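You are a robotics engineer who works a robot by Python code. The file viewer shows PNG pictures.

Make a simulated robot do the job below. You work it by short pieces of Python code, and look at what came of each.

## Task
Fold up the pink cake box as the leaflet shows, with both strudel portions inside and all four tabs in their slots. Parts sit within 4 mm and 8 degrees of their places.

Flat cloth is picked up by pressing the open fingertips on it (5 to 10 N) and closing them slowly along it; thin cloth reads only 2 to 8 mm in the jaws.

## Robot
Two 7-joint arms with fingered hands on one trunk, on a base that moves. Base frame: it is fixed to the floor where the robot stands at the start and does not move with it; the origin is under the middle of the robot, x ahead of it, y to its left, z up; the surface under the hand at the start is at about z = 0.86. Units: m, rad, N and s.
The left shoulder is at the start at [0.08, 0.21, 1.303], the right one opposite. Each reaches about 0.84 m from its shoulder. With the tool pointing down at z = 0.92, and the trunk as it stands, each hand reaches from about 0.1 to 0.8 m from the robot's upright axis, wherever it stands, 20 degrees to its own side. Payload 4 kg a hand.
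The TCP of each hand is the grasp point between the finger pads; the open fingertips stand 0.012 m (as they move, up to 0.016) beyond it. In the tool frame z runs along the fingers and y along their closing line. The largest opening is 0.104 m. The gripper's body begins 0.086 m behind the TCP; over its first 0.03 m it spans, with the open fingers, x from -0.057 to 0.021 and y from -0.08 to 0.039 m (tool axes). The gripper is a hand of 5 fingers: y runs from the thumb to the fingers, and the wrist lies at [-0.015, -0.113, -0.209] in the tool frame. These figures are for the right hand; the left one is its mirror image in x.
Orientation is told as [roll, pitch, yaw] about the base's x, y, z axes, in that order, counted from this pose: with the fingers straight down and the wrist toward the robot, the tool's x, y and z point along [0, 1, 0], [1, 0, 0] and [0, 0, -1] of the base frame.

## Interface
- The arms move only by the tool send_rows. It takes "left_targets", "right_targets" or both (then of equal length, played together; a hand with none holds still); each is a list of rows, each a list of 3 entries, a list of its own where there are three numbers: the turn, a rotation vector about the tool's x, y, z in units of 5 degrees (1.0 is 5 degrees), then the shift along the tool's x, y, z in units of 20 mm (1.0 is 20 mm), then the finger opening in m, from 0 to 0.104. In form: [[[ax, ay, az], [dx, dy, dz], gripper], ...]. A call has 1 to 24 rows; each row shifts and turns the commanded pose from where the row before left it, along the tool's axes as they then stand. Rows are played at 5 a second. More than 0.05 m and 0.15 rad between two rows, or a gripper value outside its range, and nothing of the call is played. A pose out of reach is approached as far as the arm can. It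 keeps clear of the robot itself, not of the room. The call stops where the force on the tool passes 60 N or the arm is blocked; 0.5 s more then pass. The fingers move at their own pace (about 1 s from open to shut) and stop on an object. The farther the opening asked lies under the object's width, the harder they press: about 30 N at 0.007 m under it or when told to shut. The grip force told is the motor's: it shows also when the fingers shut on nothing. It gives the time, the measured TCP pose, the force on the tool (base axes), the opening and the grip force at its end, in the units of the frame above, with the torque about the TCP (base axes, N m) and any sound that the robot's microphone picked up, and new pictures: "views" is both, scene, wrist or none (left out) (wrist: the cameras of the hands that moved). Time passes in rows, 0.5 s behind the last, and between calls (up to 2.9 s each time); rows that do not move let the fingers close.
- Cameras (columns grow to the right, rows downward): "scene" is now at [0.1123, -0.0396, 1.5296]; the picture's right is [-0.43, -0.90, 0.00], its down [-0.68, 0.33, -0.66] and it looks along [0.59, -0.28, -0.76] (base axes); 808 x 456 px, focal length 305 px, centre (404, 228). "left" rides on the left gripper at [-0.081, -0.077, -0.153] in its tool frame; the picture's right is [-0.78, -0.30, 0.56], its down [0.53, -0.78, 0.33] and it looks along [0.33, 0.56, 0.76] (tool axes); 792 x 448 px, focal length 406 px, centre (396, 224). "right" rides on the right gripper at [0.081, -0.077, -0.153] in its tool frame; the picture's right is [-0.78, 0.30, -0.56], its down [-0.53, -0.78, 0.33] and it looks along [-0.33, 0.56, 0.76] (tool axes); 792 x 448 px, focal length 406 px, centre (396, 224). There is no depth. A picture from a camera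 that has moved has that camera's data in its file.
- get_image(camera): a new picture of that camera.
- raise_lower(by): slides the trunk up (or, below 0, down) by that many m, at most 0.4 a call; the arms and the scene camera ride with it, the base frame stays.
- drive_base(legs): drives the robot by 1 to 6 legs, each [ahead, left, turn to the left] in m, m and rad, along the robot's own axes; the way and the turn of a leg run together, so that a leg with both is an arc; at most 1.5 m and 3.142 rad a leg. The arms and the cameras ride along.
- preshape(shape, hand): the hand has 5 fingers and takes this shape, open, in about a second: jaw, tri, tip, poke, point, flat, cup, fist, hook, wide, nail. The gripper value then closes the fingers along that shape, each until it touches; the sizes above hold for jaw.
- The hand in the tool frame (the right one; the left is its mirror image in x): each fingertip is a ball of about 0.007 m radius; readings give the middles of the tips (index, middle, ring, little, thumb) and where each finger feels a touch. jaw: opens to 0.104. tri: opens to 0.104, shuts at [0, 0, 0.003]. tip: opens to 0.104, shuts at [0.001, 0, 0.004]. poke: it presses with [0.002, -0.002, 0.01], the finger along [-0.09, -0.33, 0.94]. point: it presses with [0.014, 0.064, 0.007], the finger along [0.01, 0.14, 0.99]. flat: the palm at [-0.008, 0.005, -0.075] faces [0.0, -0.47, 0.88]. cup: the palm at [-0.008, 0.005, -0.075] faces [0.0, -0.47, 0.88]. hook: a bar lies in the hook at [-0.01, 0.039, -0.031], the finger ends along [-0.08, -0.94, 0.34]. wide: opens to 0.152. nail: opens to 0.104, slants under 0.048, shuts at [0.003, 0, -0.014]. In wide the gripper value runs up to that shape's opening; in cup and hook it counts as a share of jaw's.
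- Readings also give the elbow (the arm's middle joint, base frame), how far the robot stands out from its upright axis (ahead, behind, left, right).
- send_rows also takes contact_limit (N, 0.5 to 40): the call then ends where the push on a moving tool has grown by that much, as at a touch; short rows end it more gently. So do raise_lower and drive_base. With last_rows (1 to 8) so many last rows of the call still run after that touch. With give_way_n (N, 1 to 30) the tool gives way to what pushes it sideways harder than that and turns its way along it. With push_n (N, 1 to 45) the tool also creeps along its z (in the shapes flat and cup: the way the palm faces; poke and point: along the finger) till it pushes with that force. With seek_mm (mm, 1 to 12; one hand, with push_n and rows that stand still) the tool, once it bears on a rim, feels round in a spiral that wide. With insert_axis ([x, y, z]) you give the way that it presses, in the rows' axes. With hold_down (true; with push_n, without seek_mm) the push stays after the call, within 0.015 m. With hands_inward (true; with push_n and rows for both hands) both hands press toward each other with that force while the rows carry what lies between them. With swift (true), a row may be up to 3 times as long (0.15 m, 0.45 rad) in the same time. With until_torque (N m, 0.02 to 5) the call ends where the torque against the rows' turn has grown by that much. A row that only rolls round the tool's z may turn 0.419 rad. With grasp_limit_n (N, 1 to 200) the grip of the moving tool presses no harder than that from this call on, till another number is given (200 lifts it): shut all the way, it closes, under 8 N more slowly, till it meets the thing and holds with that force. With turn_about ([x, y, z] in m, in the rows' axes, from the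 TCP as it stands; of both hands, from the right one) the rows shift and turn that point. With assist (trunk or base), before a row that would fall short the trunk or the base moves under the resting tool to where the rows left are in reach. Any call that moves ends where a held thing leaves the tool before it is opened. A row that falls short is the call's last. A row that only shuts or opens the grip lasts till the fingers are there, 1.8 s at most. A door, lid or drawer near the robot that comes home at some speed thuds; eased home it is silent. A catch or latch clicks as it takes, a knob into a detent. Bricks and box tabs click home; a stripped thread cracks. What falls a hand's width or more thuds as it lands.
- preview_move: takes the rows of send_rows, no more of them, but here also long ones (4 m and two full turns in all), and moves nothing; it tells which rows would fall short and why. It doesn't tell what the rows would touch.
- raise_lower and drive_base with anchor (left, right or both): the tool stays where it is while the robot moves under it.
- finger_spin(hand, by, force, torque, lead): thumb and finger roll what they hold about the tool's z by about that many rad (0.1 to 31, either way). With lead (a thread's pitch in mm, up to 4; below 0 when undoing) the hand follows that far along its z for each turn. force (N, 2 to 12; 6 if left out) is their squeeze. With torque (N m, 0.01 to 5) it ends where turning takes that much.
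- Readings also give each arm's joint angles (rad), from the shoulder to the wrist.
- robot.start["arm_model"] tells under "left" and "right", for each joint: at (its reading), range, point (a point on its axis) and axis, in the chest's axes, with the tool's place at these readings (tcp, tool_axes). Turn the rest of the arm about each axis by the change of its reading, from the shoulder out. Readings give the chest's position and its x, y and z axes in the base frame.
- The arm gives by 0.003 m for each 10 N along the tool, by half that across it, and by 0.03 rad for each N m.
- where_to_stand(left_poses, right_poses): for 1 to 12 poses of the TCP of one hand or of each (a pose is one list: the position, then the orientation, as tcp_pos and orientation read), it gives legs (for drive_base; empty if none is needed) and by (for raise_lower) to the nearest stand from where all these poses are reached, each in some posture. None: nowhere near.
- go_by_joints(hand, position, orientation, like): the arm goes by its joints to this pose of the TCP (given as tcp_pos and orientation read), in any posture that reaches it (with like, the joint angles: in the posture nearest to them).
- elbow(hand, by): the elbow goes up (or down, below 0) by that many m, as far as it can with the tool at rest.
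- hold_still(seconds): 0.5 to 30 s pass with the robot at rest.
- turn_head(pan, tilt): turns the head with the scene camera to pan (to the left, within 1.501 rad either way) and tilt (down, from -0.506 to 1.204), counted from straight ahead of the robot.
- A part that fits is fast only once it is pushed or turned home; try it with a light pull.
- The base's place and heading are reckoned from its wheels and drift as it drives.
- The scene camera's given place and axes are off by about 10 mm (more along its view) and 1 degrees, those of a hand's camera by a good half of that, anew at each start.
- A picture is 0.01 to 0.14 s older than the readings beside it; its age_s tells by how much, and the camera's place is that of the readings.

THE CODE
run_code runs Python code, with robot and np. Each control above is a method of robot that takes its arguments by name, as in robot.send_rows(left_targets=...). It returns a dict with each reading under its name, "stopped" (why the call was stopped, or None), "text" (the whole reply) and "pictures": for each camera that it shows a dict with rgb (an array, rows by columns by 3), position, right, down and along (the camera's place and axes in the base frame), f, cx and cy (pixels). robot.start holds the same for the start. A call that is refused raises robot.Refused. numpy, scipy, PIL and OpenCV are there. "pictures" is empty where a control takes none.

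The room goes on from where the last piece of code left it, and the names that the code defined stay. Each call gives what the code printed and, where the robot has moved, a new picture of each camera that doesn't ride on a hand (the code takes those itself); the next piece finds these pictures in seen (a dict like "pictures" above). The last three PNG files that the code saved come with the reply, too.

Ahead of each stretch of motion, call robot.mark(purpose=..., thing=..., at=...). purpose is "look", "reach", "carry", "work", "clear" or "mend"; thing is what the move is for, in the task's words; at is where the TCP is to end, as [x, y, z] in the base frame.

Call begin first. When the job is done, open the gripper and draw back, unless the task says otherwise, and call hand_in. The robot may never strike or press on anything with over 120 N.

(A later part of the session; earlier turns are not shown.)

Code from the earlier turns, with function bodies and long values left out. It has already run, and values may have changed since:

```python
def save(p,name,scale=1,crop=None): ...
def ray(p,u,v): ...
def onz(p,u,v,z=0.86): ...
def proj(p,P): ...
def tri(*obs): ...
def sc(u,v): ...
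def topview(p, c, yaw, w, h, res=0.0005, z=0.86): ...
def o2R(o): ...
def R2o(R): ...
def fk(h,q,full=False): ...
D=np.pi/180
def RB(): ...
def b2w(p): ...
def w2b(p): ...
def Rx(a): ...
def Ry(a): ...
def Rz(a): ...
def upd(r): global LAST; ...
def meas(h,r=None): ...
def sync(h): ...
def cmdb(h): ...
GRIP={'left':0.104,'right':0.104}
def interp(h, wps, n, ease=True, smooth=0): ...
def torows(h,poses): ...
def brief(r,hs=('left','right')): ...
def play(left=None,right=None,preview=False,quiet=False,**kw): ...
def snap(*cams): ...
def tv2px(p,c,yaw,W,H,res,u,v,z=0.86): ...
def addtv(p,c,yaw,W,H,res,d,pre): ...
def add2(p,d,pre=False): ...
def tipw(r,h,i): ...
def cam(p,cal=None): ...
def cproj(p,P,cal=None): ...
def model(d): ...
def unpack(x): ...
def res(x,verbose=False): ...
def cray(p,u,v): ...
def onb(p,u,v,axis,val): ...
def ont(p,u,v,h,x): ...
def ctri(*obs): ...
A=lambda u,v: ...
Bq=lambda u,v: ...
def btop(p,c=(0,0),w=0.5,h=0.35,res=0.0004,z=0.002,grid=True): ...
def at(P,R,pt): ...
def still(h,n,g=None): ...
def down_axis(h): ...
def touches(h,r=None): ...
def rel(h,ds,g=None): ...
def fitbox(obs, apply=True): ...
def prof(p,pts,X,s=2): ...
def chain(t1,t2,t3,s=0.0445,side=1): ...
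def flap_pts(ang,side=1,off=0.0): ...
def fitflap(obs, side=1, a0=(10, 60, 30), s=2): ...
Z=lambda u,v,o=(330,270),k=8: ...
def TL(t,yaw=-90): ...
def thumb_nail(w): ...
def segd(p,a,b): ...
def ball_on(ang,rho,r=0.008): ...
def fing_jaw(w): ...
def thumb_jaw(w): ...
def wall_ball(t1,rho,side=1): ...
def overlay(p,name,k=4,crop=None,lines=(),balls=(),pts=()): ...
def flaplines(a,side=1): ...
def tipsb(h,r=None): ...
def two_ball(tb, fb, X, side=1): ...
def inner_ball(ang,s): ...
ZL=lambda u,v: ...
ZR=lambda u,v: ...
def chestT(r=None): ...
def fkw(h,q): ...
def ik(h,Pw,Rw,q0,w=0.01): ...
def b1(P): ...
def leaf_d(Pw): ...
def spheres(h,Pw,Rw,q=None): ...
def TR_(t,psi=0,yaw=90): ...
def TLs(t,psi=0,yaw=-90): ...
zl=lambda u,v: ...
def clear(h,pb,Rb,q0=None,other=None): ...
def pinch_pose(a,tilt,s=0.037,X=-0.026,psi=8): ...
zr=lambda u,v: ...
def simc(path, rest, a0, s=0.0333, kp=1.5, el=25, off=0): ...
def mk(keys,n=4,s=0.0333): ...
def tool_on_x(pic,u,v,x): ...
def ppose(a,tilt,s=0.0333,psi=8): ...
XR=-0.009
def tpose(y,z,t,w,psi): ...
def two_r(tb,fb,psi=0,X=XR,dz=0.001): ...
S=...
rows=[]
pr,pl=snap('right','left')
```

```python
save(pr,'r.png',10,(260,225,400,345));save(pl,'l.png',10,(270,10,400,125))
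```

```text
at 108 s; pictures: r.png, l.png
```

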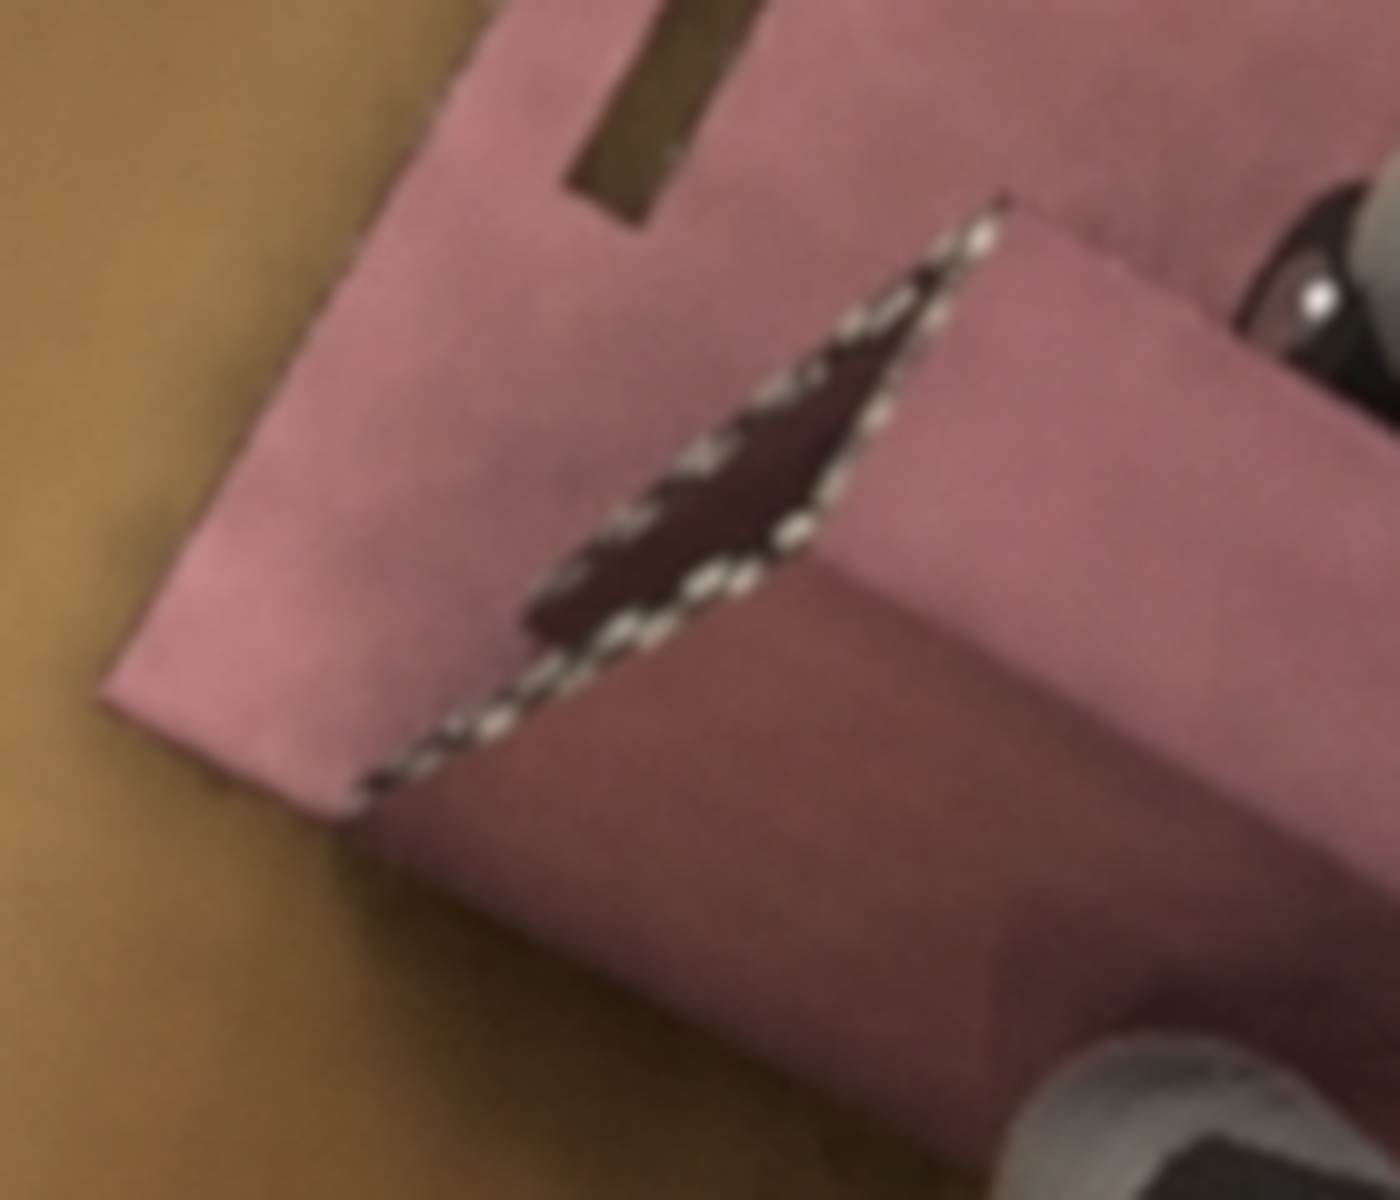

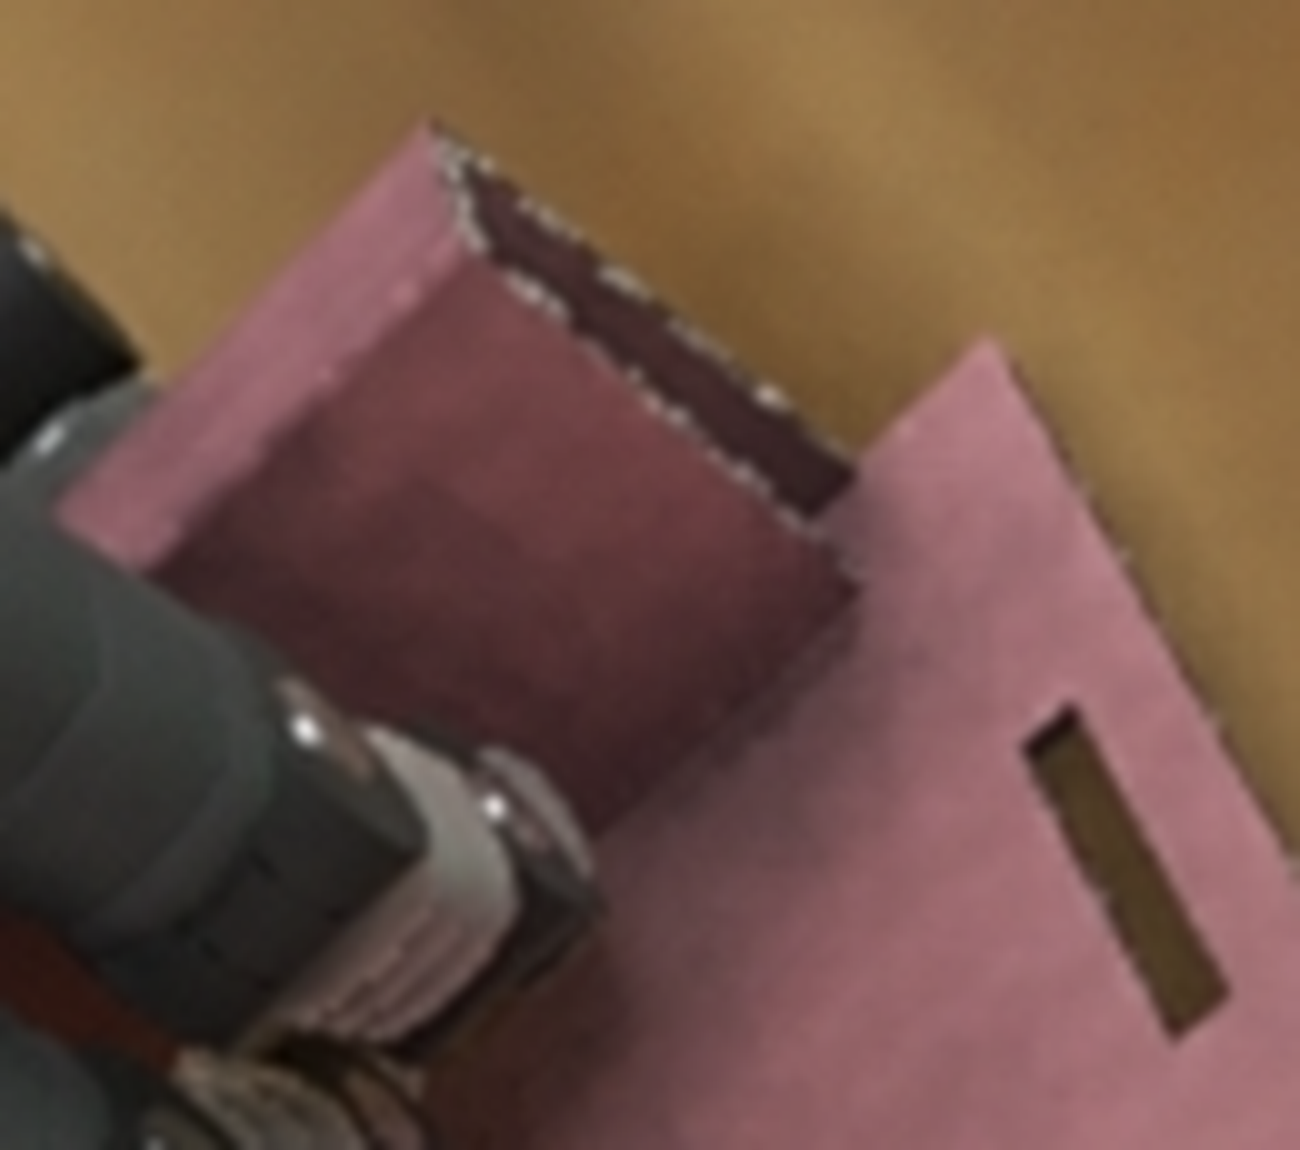

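```python
zr=lambda u,v:Z(u,v,(260,225),10); zl=lambda u,v:Z(u,v,(270,10),10)
a=fitflap([(pr,[('FR',*zr(102,692)),('RRF',*zr(345,805)),('SFR',665,445),('SFL',794,213),('FL',831,92),('c2f',*zr(797,535)),('c3f',*zr(995,215)),('ef',*zr(522,608))]),
           (pl,[('FR',*zl(988,338)),('FL',989,527),('RRF',*zl(862,468)),('SFR',*zl(1125,870)),('SFL',874,397),('c2f',*zl(437,130)),('c3f',*zl(477,245)),('ef',*zl(865,580))])],-1,(100,80,90))
print(chain(*a,s=0.0465,side=-1)[-1])
```

```text
angles [103.9  64.2 119.4] +- [0.4 1.6 1.4] cost 19.5 shifts [array([-0.002 ,  0.0011, -0.0006]), array([0.0004, 0.    , 0.0006])]
[[-0.084, 0.001], [-0.0733, 0.0442], [-0.0589, 0.0472], [-0.0723, 0.0048]]
[-0.0729  0.0029]
at 108 s; pictures: none, as the robot has not moved
```

```python
p,R=cmdb('right');w=GRIP['right'];tb=p+R@thumb_jaw(0.013);tl0=12.0
print(tb)
rows=[]
for dy,dz,dt in [(0.001,0,2),(0.002,-0.0003,4),(0.0028,-0.0007,6),(0.0032,-0.001,8)]:
    Rn=TR_(tl0+dt,0);rows.append((at(tb+[0,dy,dz],Rn,thumb_jaw(0.013)),Rn,w))
robot.mark(purpose='work',thing='right side tab of the cake box',at=b2w(rows[-1][0]).tolist())
r=play(right=rows,contact_limit=10)
print(touches('right'))
pr,pl=snap('right','left');save(pr,'r.png',8,(250,200,420,360));save(pl,'l.png',10,(270,10,400,125))
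```

```text
[-0.009  -0.0876  0.0259]
t 108.9 stopped: None
left tcp [-0.0077  0.0749  0.0156] rpy [  0.0573   5.6723 -90.0774] F [ 0.0172  1.3415 15.1   ] w 0.0264 gf 0.0
   index [-0.0135  0.0544  0.0093] thumb [-0.007   0.0959  0.0145] q [0.023, 0.56, 0.059, 1.141, 0.51, -1.829, -1.747]
right tcp [-0.0081 -0.0688  0.0227] rpy [-0.2865 19.8816 90.1751] F [-1.3008 -0.2964  1.3   ] w 0.0139 gf 0.4
   index [-0.0139 -0.0566  0.0144] thumb [-0.0069 -0.0851  0.0253] q [-0.222, 0.538, -0.346, 1.281, 0.389, -1.576, -0.789]
  > left_still pressing with: 15
  > left_touch: [[-0.01, 0.0208, 0.0123], -, -, -, -]
  > right_touch: [[0.0051, 0.0078, 0.0057], -, -, -, [-0.0013, -0.0105, 0.0031]]
  > right joints allow a turn about the tool's z of: [2.094, -1.222]
([[0.0051, 0.0078, 0.0057], None, None, None, [-0.0013, -0.0105, 0.0031]], [array([-0.0132, -0.0634,  0.0147]), None, None, None, array([-0.0068, -0.0797,  0.0234])])
at 109 s; pictures: scene, r.png, l.png
```

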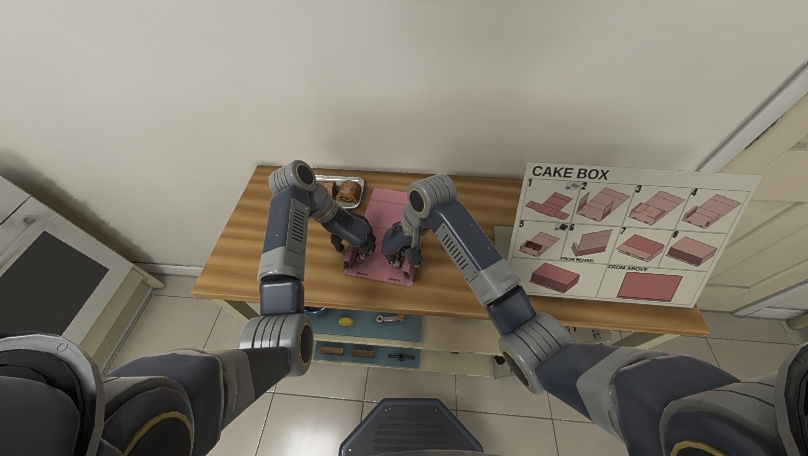

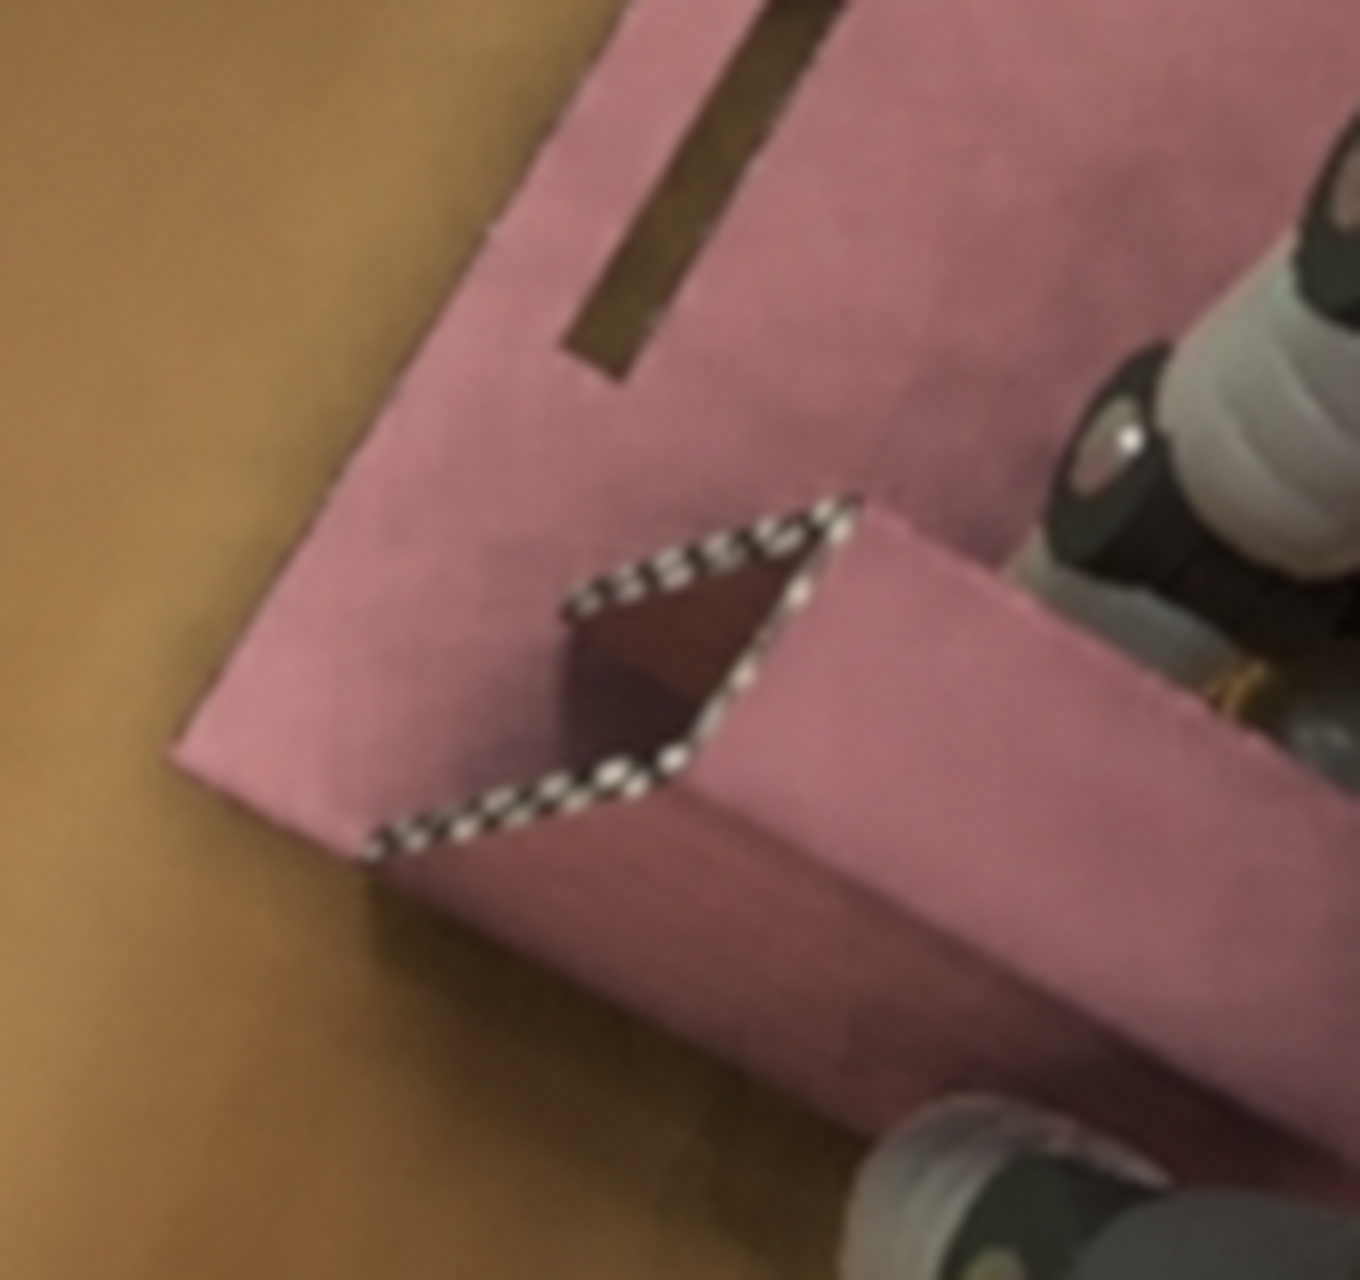

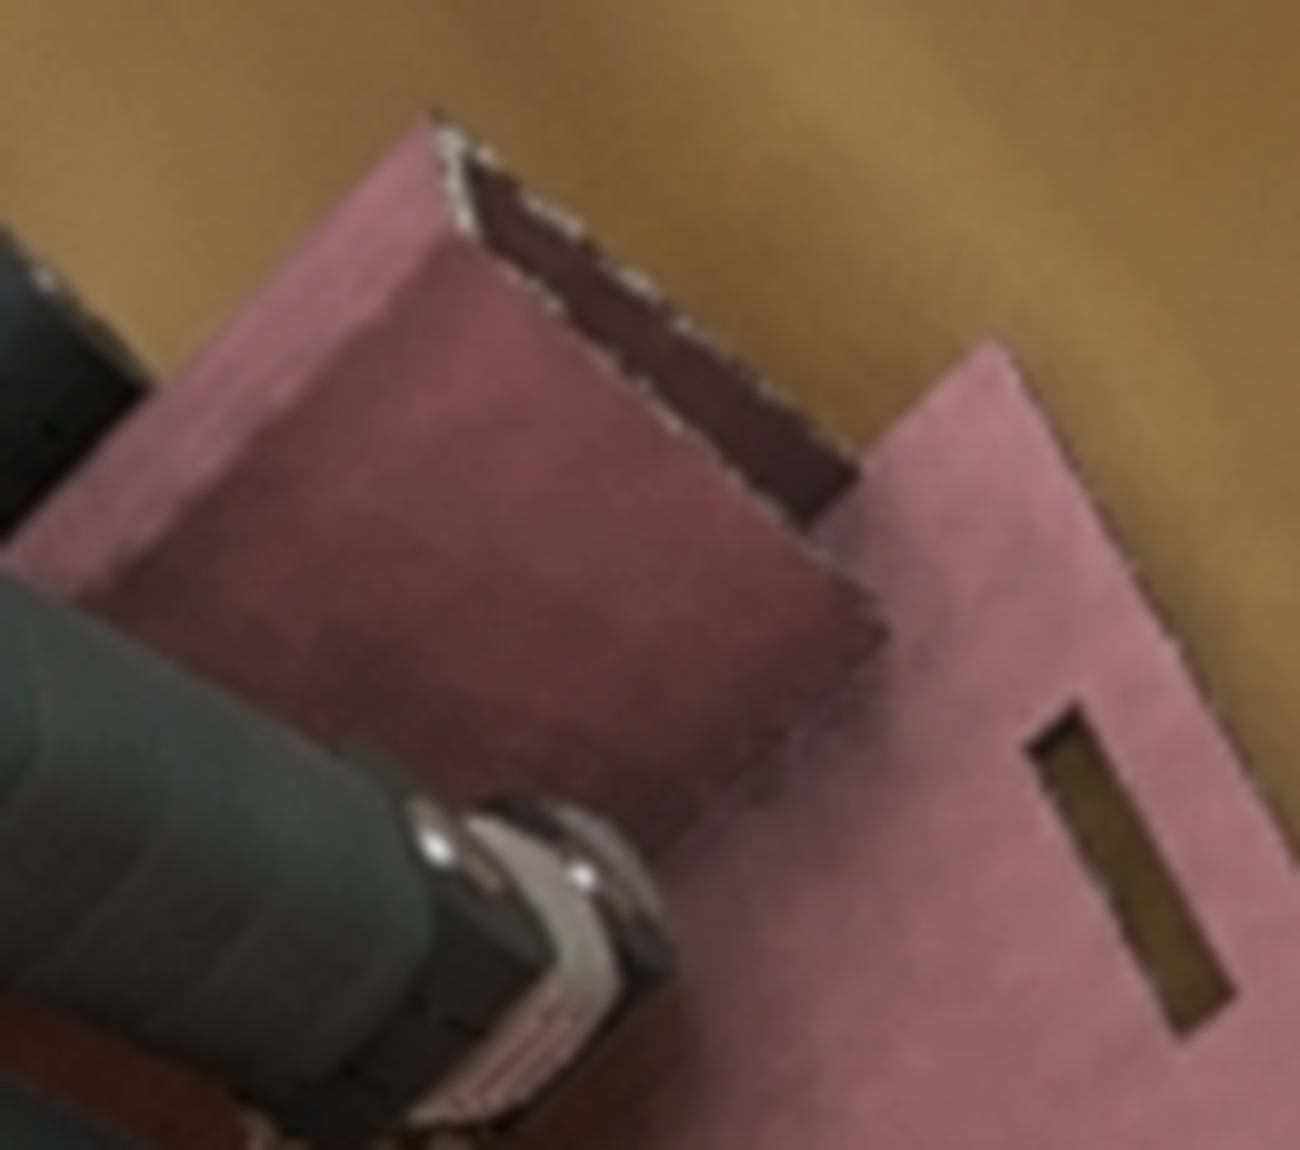

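```python
zr=lambda u,v:Z(u,v,(250,200),8); zl=lambda u,v:Z(u,v,(270,10),10)
a=fitflap([(pr,[('FR',*zr(168,752)),('RRF',*zr(365,852)),('c2f',*zr(680,765)),('c3f',*zr(850,505)),('ef',*zr(567,610))]),
           (pl,[('FR',*zl(993,338)),('FL',989,527),('RRF',*zl(865,470)),('SFR',*zl(1130,870)),('SFL',874,397),('c2f',*zl(438,122)),('c3f',*zl(472,235)),('ef',*zl(893,622))])],-1,(100,80,90))
print(chain(*a,s=0.0465,side=-1)[-1])
```

```text
angles [103.   62.3 114.2] +- [0.4 1.7 1.5] cost 15.5 shifts [array([-0.0032,  0.0012, -0.0001]), array([ 0.0009, -0.0006,  0.0002])]
[[-0.084, 0.001], [-0.074, 0.0444], [-0.0597, 0.0481], [-0.0671, 0.0042]]
[-0.0675  0.0022]
at 109 s; pictures: none, as the robot has not moved
```

```python
p,R=cmdb('right');fb=p+R@fing_jaw(0.0164);print(fb)
rows=[]
for dy,dz,t in [(0.0018,-0.0005,18),(0.0024,-0.001,15.5),(0.0028,-0.0014,13),(0.003,-0.0017,11)]:
    Rn=TR_(t,0);rows.append((at(fb+[0,-dy,dz],Rn,fing_jaw(0.013)),Rn,0.013))
r=play(right=rows,contact_limit=10)
print(touches('right'))
pr,pl=snap('right','left');save(pr,'r.png',8,(250,200,420,360));save(pl,'l.png',10,(270,10,400,125))
```

```text
[-0.009  -0.0576  0.0141]
t 110.2 stopped: None
left tcp [-0.0079  0.0751  0.0153] rpy [ -0.0573   5.6723 -90.0774] F [-0.4386  0.6765 14.9   ] w 0.0269 gf 0.1
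   index [-0.0137  0.0546  0.0091] thumb [-0.0073  0.0961  0.0142] q [0.023, 0.56, 0.059, 1.141, 0.51, -1.829, -1.747]
right tcp [-0.0085 -0.0742  0.0185] rpy [ 0.     11.1154 90.4616] F [-0.4329  1.1237 -0.1   ] w 0.0128 gf 0.0
   index [-0.0144 -0.0609  0.0122] thumb [-0.0072 -0.0908  0.0181] q [-0.161, 0.45, -0.295, 1.353, 0.483, -1.499, -0.892]
  > left_still pressing with: 15
  > left_touch: [[-0.0097, 0.0212, 0.0124], -, -, -, -]
  > right_touch: [-, -, [-0.0283, 0.008, -0.0003], -, -]
  > right joints allow a turn about the tool's z of: [2.967, -1.571]
([None, None, [-0.0283, 0.008, -0.0003], None, None], [None, None, array([ 0.0197, -0.0661,  0.0173]), None, None])
at 110 s; pictures: scene, r.png, l.png
```

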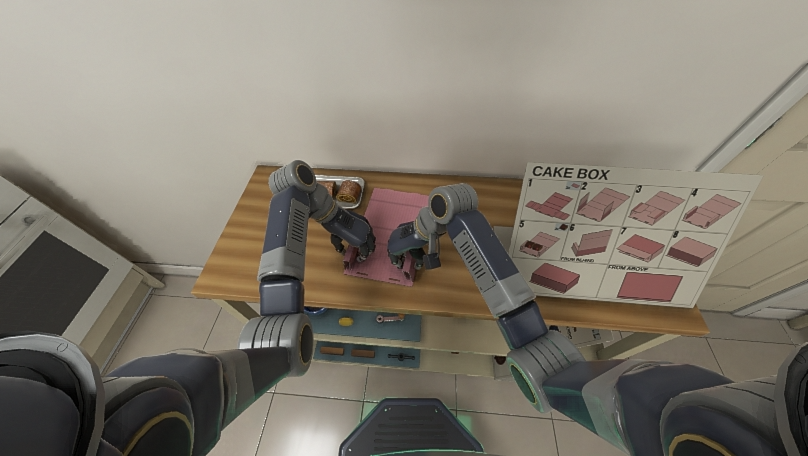

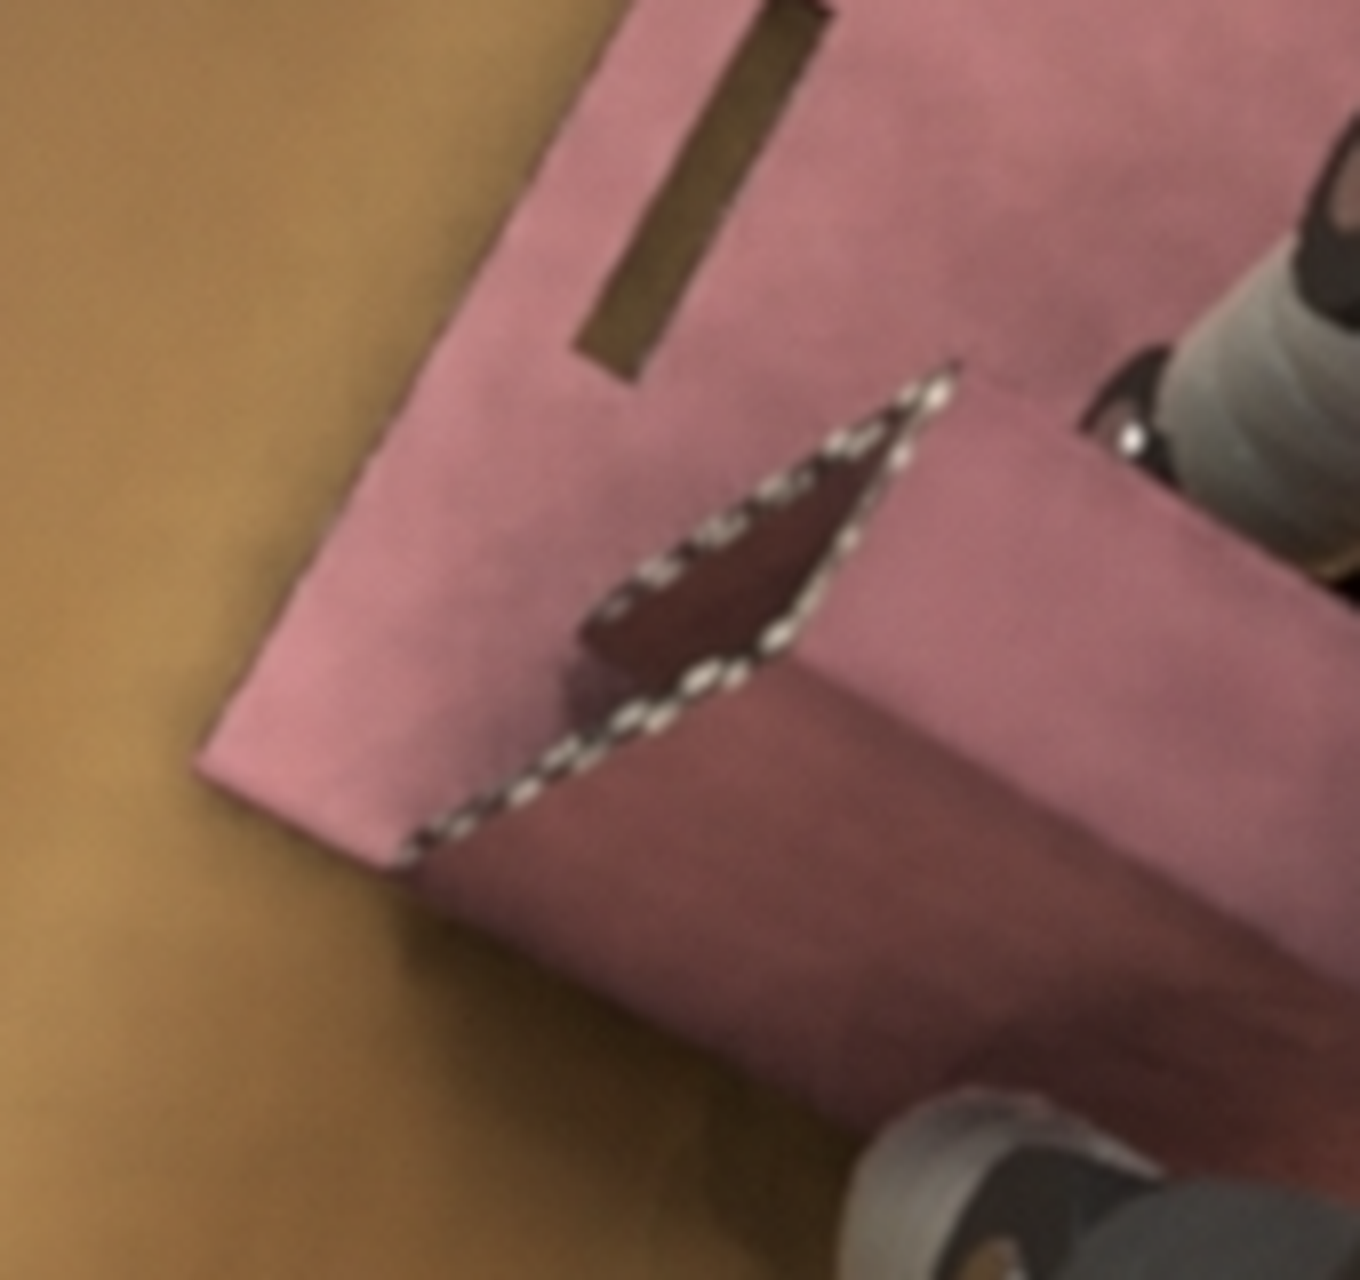

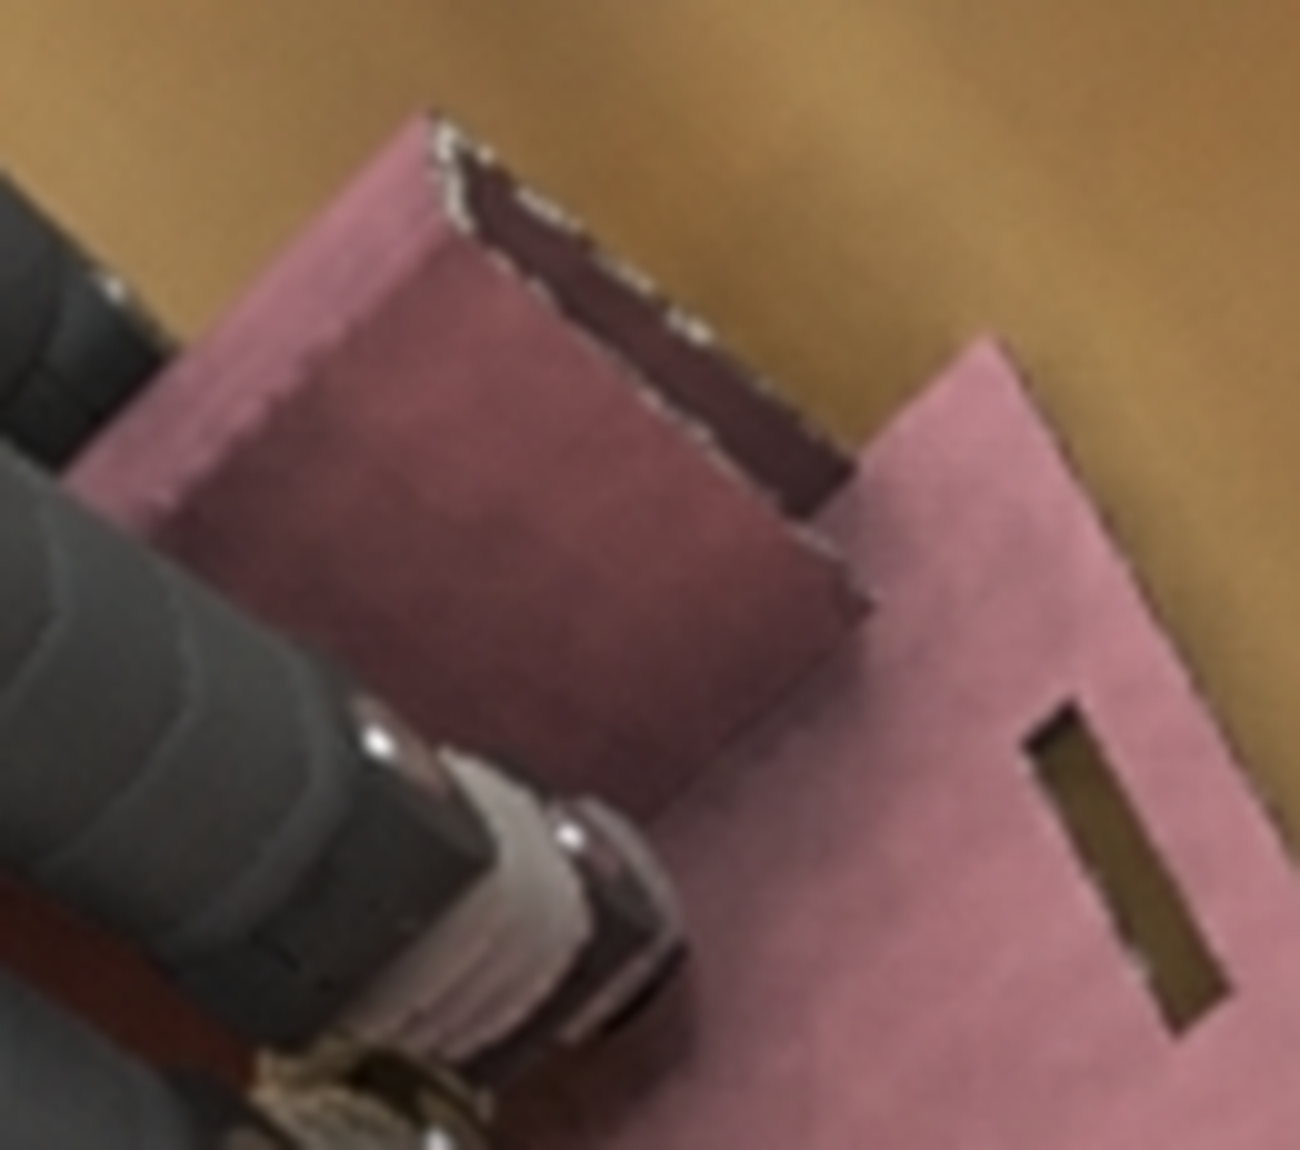

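```python
zr=lambda u,v:Z(u,v,(250,200),8); zl=lambda u,v:Z(u,v,(270,10),10)
a=fitflap([(pr,[('FR',*zr(194,766)),('RRF',*zr(397,857)),('c2f',*zr(780,645)),('c3f',*zr(948,375)),('ef',*zr(578,628))]),
           (pl,[('FR',*zl(988,333)),('FL',989,527),('RRF',*zl(862,465)),('SFR',*zl(1126,866)),('SFL',874,397),('c2f',*zl(437,120)),('c3f',*zl(463,225)),('ef',*zl(878,598))])],-1,(100,80,90))
print(chain(*a,s=0.0465,side=-1)[-1]); print(tipsb('right'))
```

```text
angles [102.9  61.1 117.2] +- [0.5 1.7 1.5] cost 12.3 shifts [array([-0.002 ,  0.0014,  0.0007]), array([ 0.0007, -0.0004,  0.0001])]
[[-0.084, 0.001], [-0.0741, 0.0444], [-0.0599, 0.0484], [-0.0686, 0.0048]]
[-0.069   0.0028]
[array([-0.0144, -0.0609,  0.0122]), array([ 0.0014, -0.0597,  0.0127]), array([ 0.0192, -0.0596,  0.0155]), array([ 0.0335, -0.0581,  0.0273]), array([-0.0072, -0.0908,  0.0181])]
at 110 s; pictures: none, as the robot has not moved
```

```python
p,R=cmdb('right');fb=p+R@fing_jaw(0.013);print(fb)
rows=[]
for dy,dz,t in [(0.0,0,11),(0.0008,-0.0002,10.5),(0.0017,-0.0004,10),(0.0026,-0.0006,9),(0.0035,-0.0008,8)]:
    Rn=TR_(t,0);rows.append((at(fb+[0,dy,dz],Rn,fing_jaw(0.0095)),Rn,0.0095))
r=play(right=rows,contact_limit=10)
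print(touches('right'))
pr,pl=snap('right','left');save(pr,'r.png',8,(250,200,420,360));save(pl,'l.png',10,(270,10,400,125))
```

```text
[-0.009  -0.0606  0.0124]
t 111.7 stopped: None
left tcp [-0.0071  0.0755  0.0174] rpy [ -0.0573   5.7869 -90.0774] F [ 0.1186  2.2795 13.4   ] w 0.0264 gf 0.1
   index [-0.0132  0.0571  0.0115] thumb [-0.0064  0.0965  0.0163] q [0.023, 0.562, 0.059, 1.14, 0.508, -1.829, -1.749]
right tcp [-0.009  -0.0709  0.0173] rpy [ 0.1146  8.1933 90.2324] F [-0.443  -6.6584  4.    ] w 0.0119 gf 5.8
   index [-0.014  -0.0625  0.0133] thumb [-0.009  -0.0865  0.0167] q [-0.15, 0.433, -0.279, 1.354, 0.52, -1.468, -0.922]
  > left_still pressing with: 15
  > left_touch: [[-0.0106, 0.0203, 0.0123], -, -, -, -]
  > right_touch: [[0.0057, 0.0037, 0.0013], -, -, [-0.0423, 0.0072, -0.0136], [-0.0005, -0.0091, 0.0039]]
  > right joints allow a turn about the tool's z of: [3.142, -1.745]
([[0.0057, 0.0037, 0.0013], None, None, [-0.0423, 0.0072, -0.0136], [-0.0005, -0.0091, 0.0039]], [array([-0.0147, -0.0674,  0.0155]), None, None, array([ 0.0333, -0.0617,  0.0297]), array([-0.0085, -0.0804,  0.0147])])
at 112 s; pictures: scene, r.png, l.png
```

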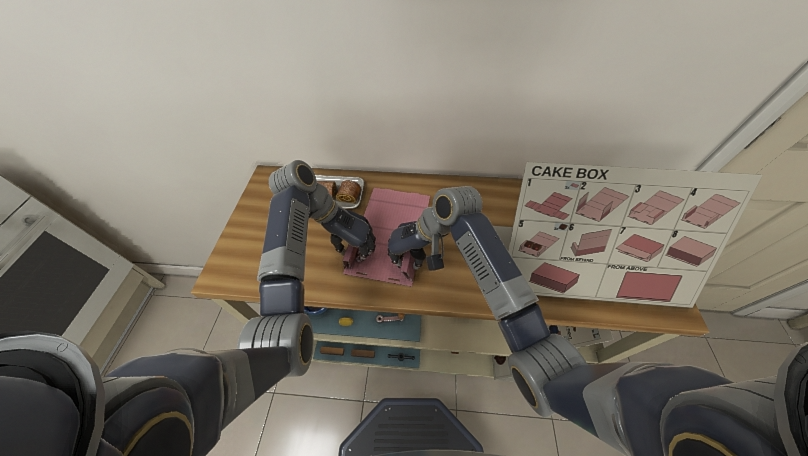

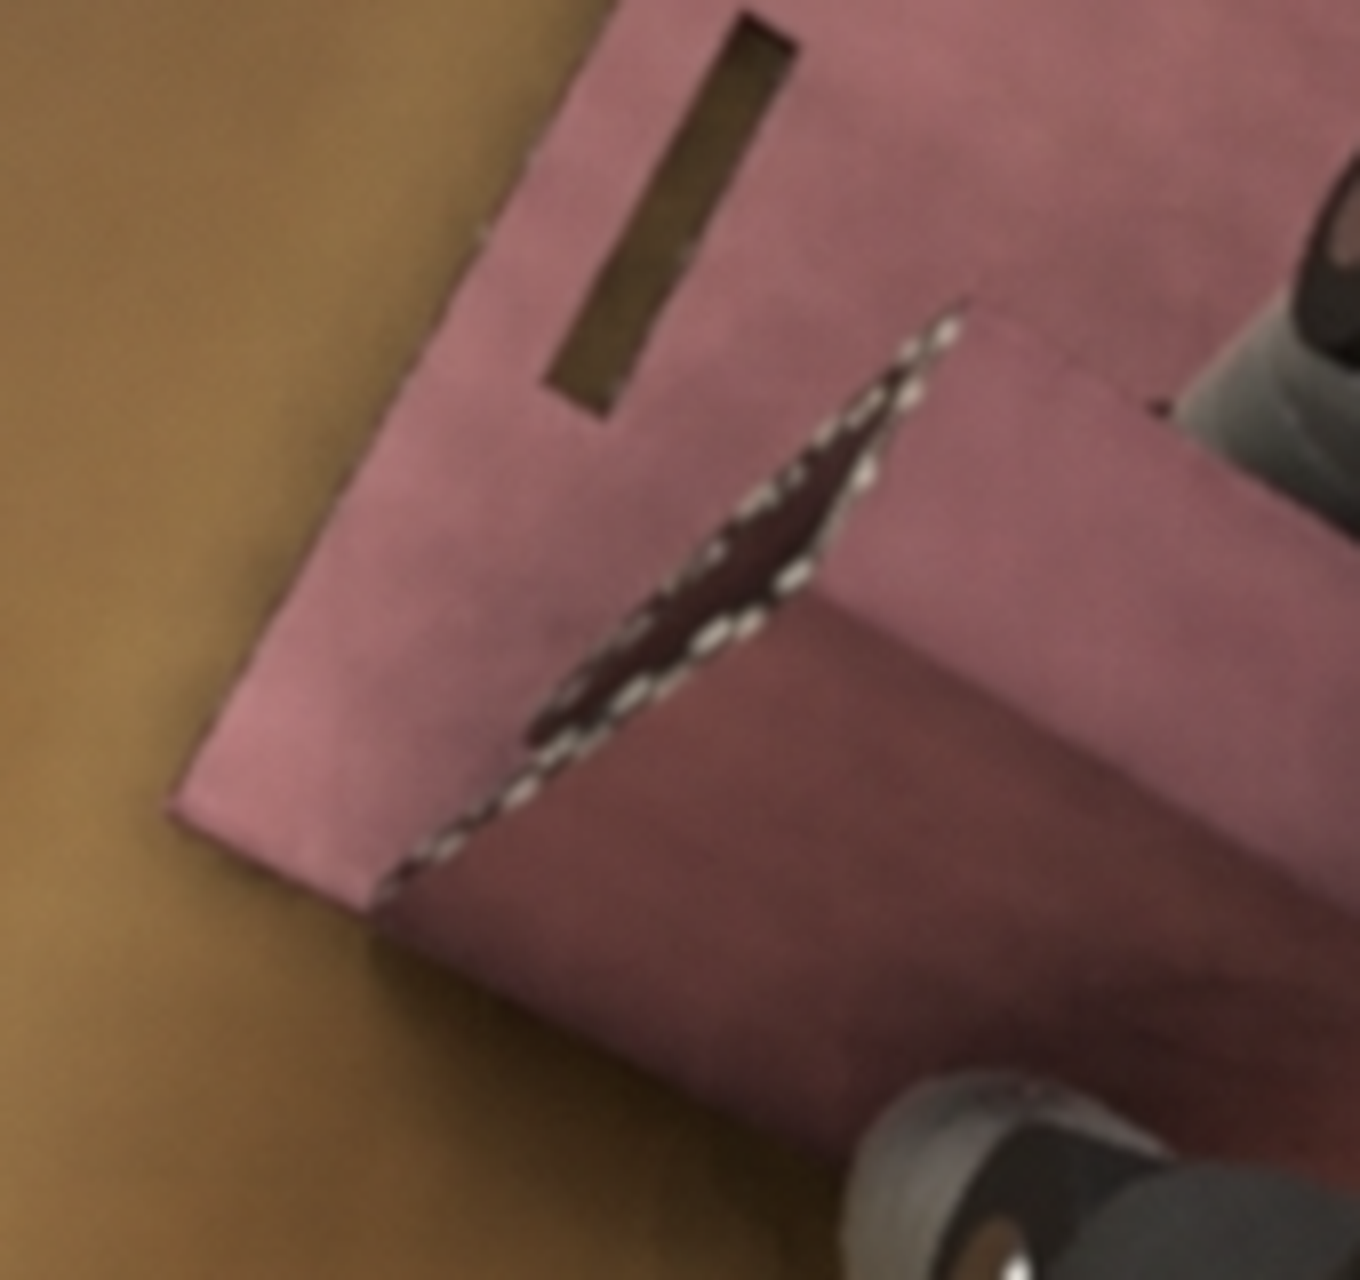

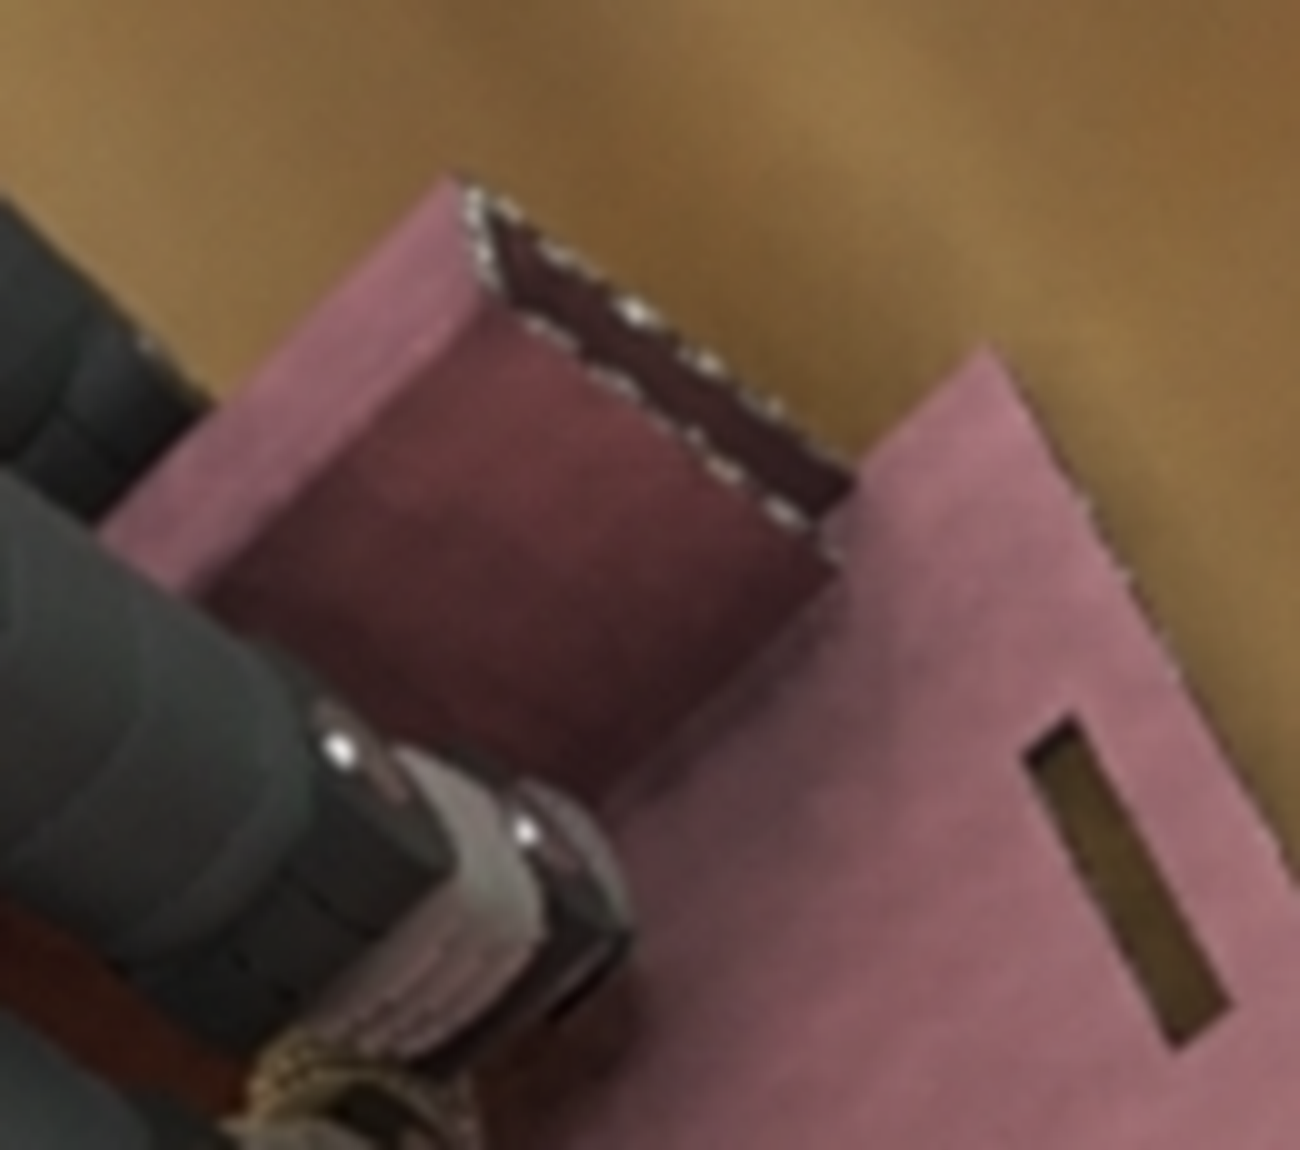

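```python
a=fitflap([(pr,[('FR',*zr(163,805)),('RRF',*zr(372,905)),('SFR',*zr(672,213)),('c2f',*zr(803,585)),('c3f',*zr(960,312)),('ef',*zr(522,738))]),
           (pl,[('FR',*zl(985,340)),('RRF',*zl(860,472)),('SFR',*zl(1126,882)),('c2f',*zl(465,182)),('c3f',*zl(497,292)),('ef',*zl(845,560))])],-1,(100,80,90))
print(chain(*a,s=0.0465,side=-1)[-1]);print(tipsb('right'))
```

```text
angles [107.8  57.2 127.2] +- [0.5 1.6 1.4] cost 12.0 shifts [array([-0.0021, -0.0003, -0.0003]), array([0.0003, 0.001 , 0.0013])]
[[-0.084, 0.001], [-0.0704, 0.0434], [-0.0562, 0.0472], [-0.073, 0.006]]
[-0.0737  0.0041]
[array([-0.014 , -0.0625,  0.0133]), array([ 0.0025, -0.0579,  0.0125]), array([ 0.0189, -0.0576,  0.0155]), array([ 0.0335, -0.0569,  0.0263]), array([-0.009 , -0.0865,  0.0167])]
at 112 s; pictures: none, as the robot has not moved
```

```python
def fpose(y,z,t,w,psi=0,X=XR):
    R=TR_(t,psi);return (at([X,-y,z],R,fing_jaw(w)),R,w)
rows=[fpose(0.050,0.014,8,0.026),fpose(0.040,0.017,7,0.042),fpose(0.038,0.028,2,0.045,0.5),fpose(0.039,0.042,-5,0.045,1),fpose(0.043,0.055,-12,0.045,2),fpose(0.051,0.064,-17,0.040,2.5),fpose(0.060,0.067,-20,0.034,3)]
for x in rows[-2:]: print(clear('right',x[0],x[1]))
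robot.mark(purpose='mend',thing='right side tab of the cake box',at=b2w(rows[-1][0]).tolist())
r=play(right=rows)
pr,pl=snap('right','left');save(pr,'r.png',5,(200,200,460,448));save(pl,'l.png',8,(250,0,420,135))
```

```text
(array([-0.02,  0.25, -0.13,  1.52,  0.9 , -1.38, -1.22]), np.float64(0.0001), 'hands', np.float64(0.05), 'leaf', np.float64(0.044))
(array([ 0.  ,  0.23, -0.11,  1.53,  0.95, -1.38, -1.27]), np.float64(0.0001), 'hands', np.float64(0.06), 'leaf', np.float64(0.04))
t 113.6 stopped: None
left tcp [-0.0074  0.0752  0.0164] rpy [ -0.0573   5.6723 -90.0774] F [-1.1036  1.1322 16.3   ] w 0.0264 gf 0.0
   index [-0.0132  0.0556  0.0105] thumb [-0.0068  0.0962  0.0153] q [0.023, 0.562, 0.059, 1.141, 0.51, -1.829, -1.747]
right tcp [-0.0084 -0.0836  0.0611] rpy [ -3.094  -20.2254  90.1751] F [-0.055  -0.8043 -0.5   ] w 0.0357 gf 0.8
   index [-0.0146 -0.0565  0.067 ] thumb [-0.0078 -0.1059  0.0492] q [0.01, 0.225, -0.112, 1.531, 0.956, -1.379, -1.278]
  > left_still pressing with: 15
  > left_touch: [[-0.0105, 0.0209, 0.0124], -, -, -, -]
  > right joints allow a turn about the tool's z of: [2.967, -2.618]
at 114 s; pictures: scene, r.png, l.png
```

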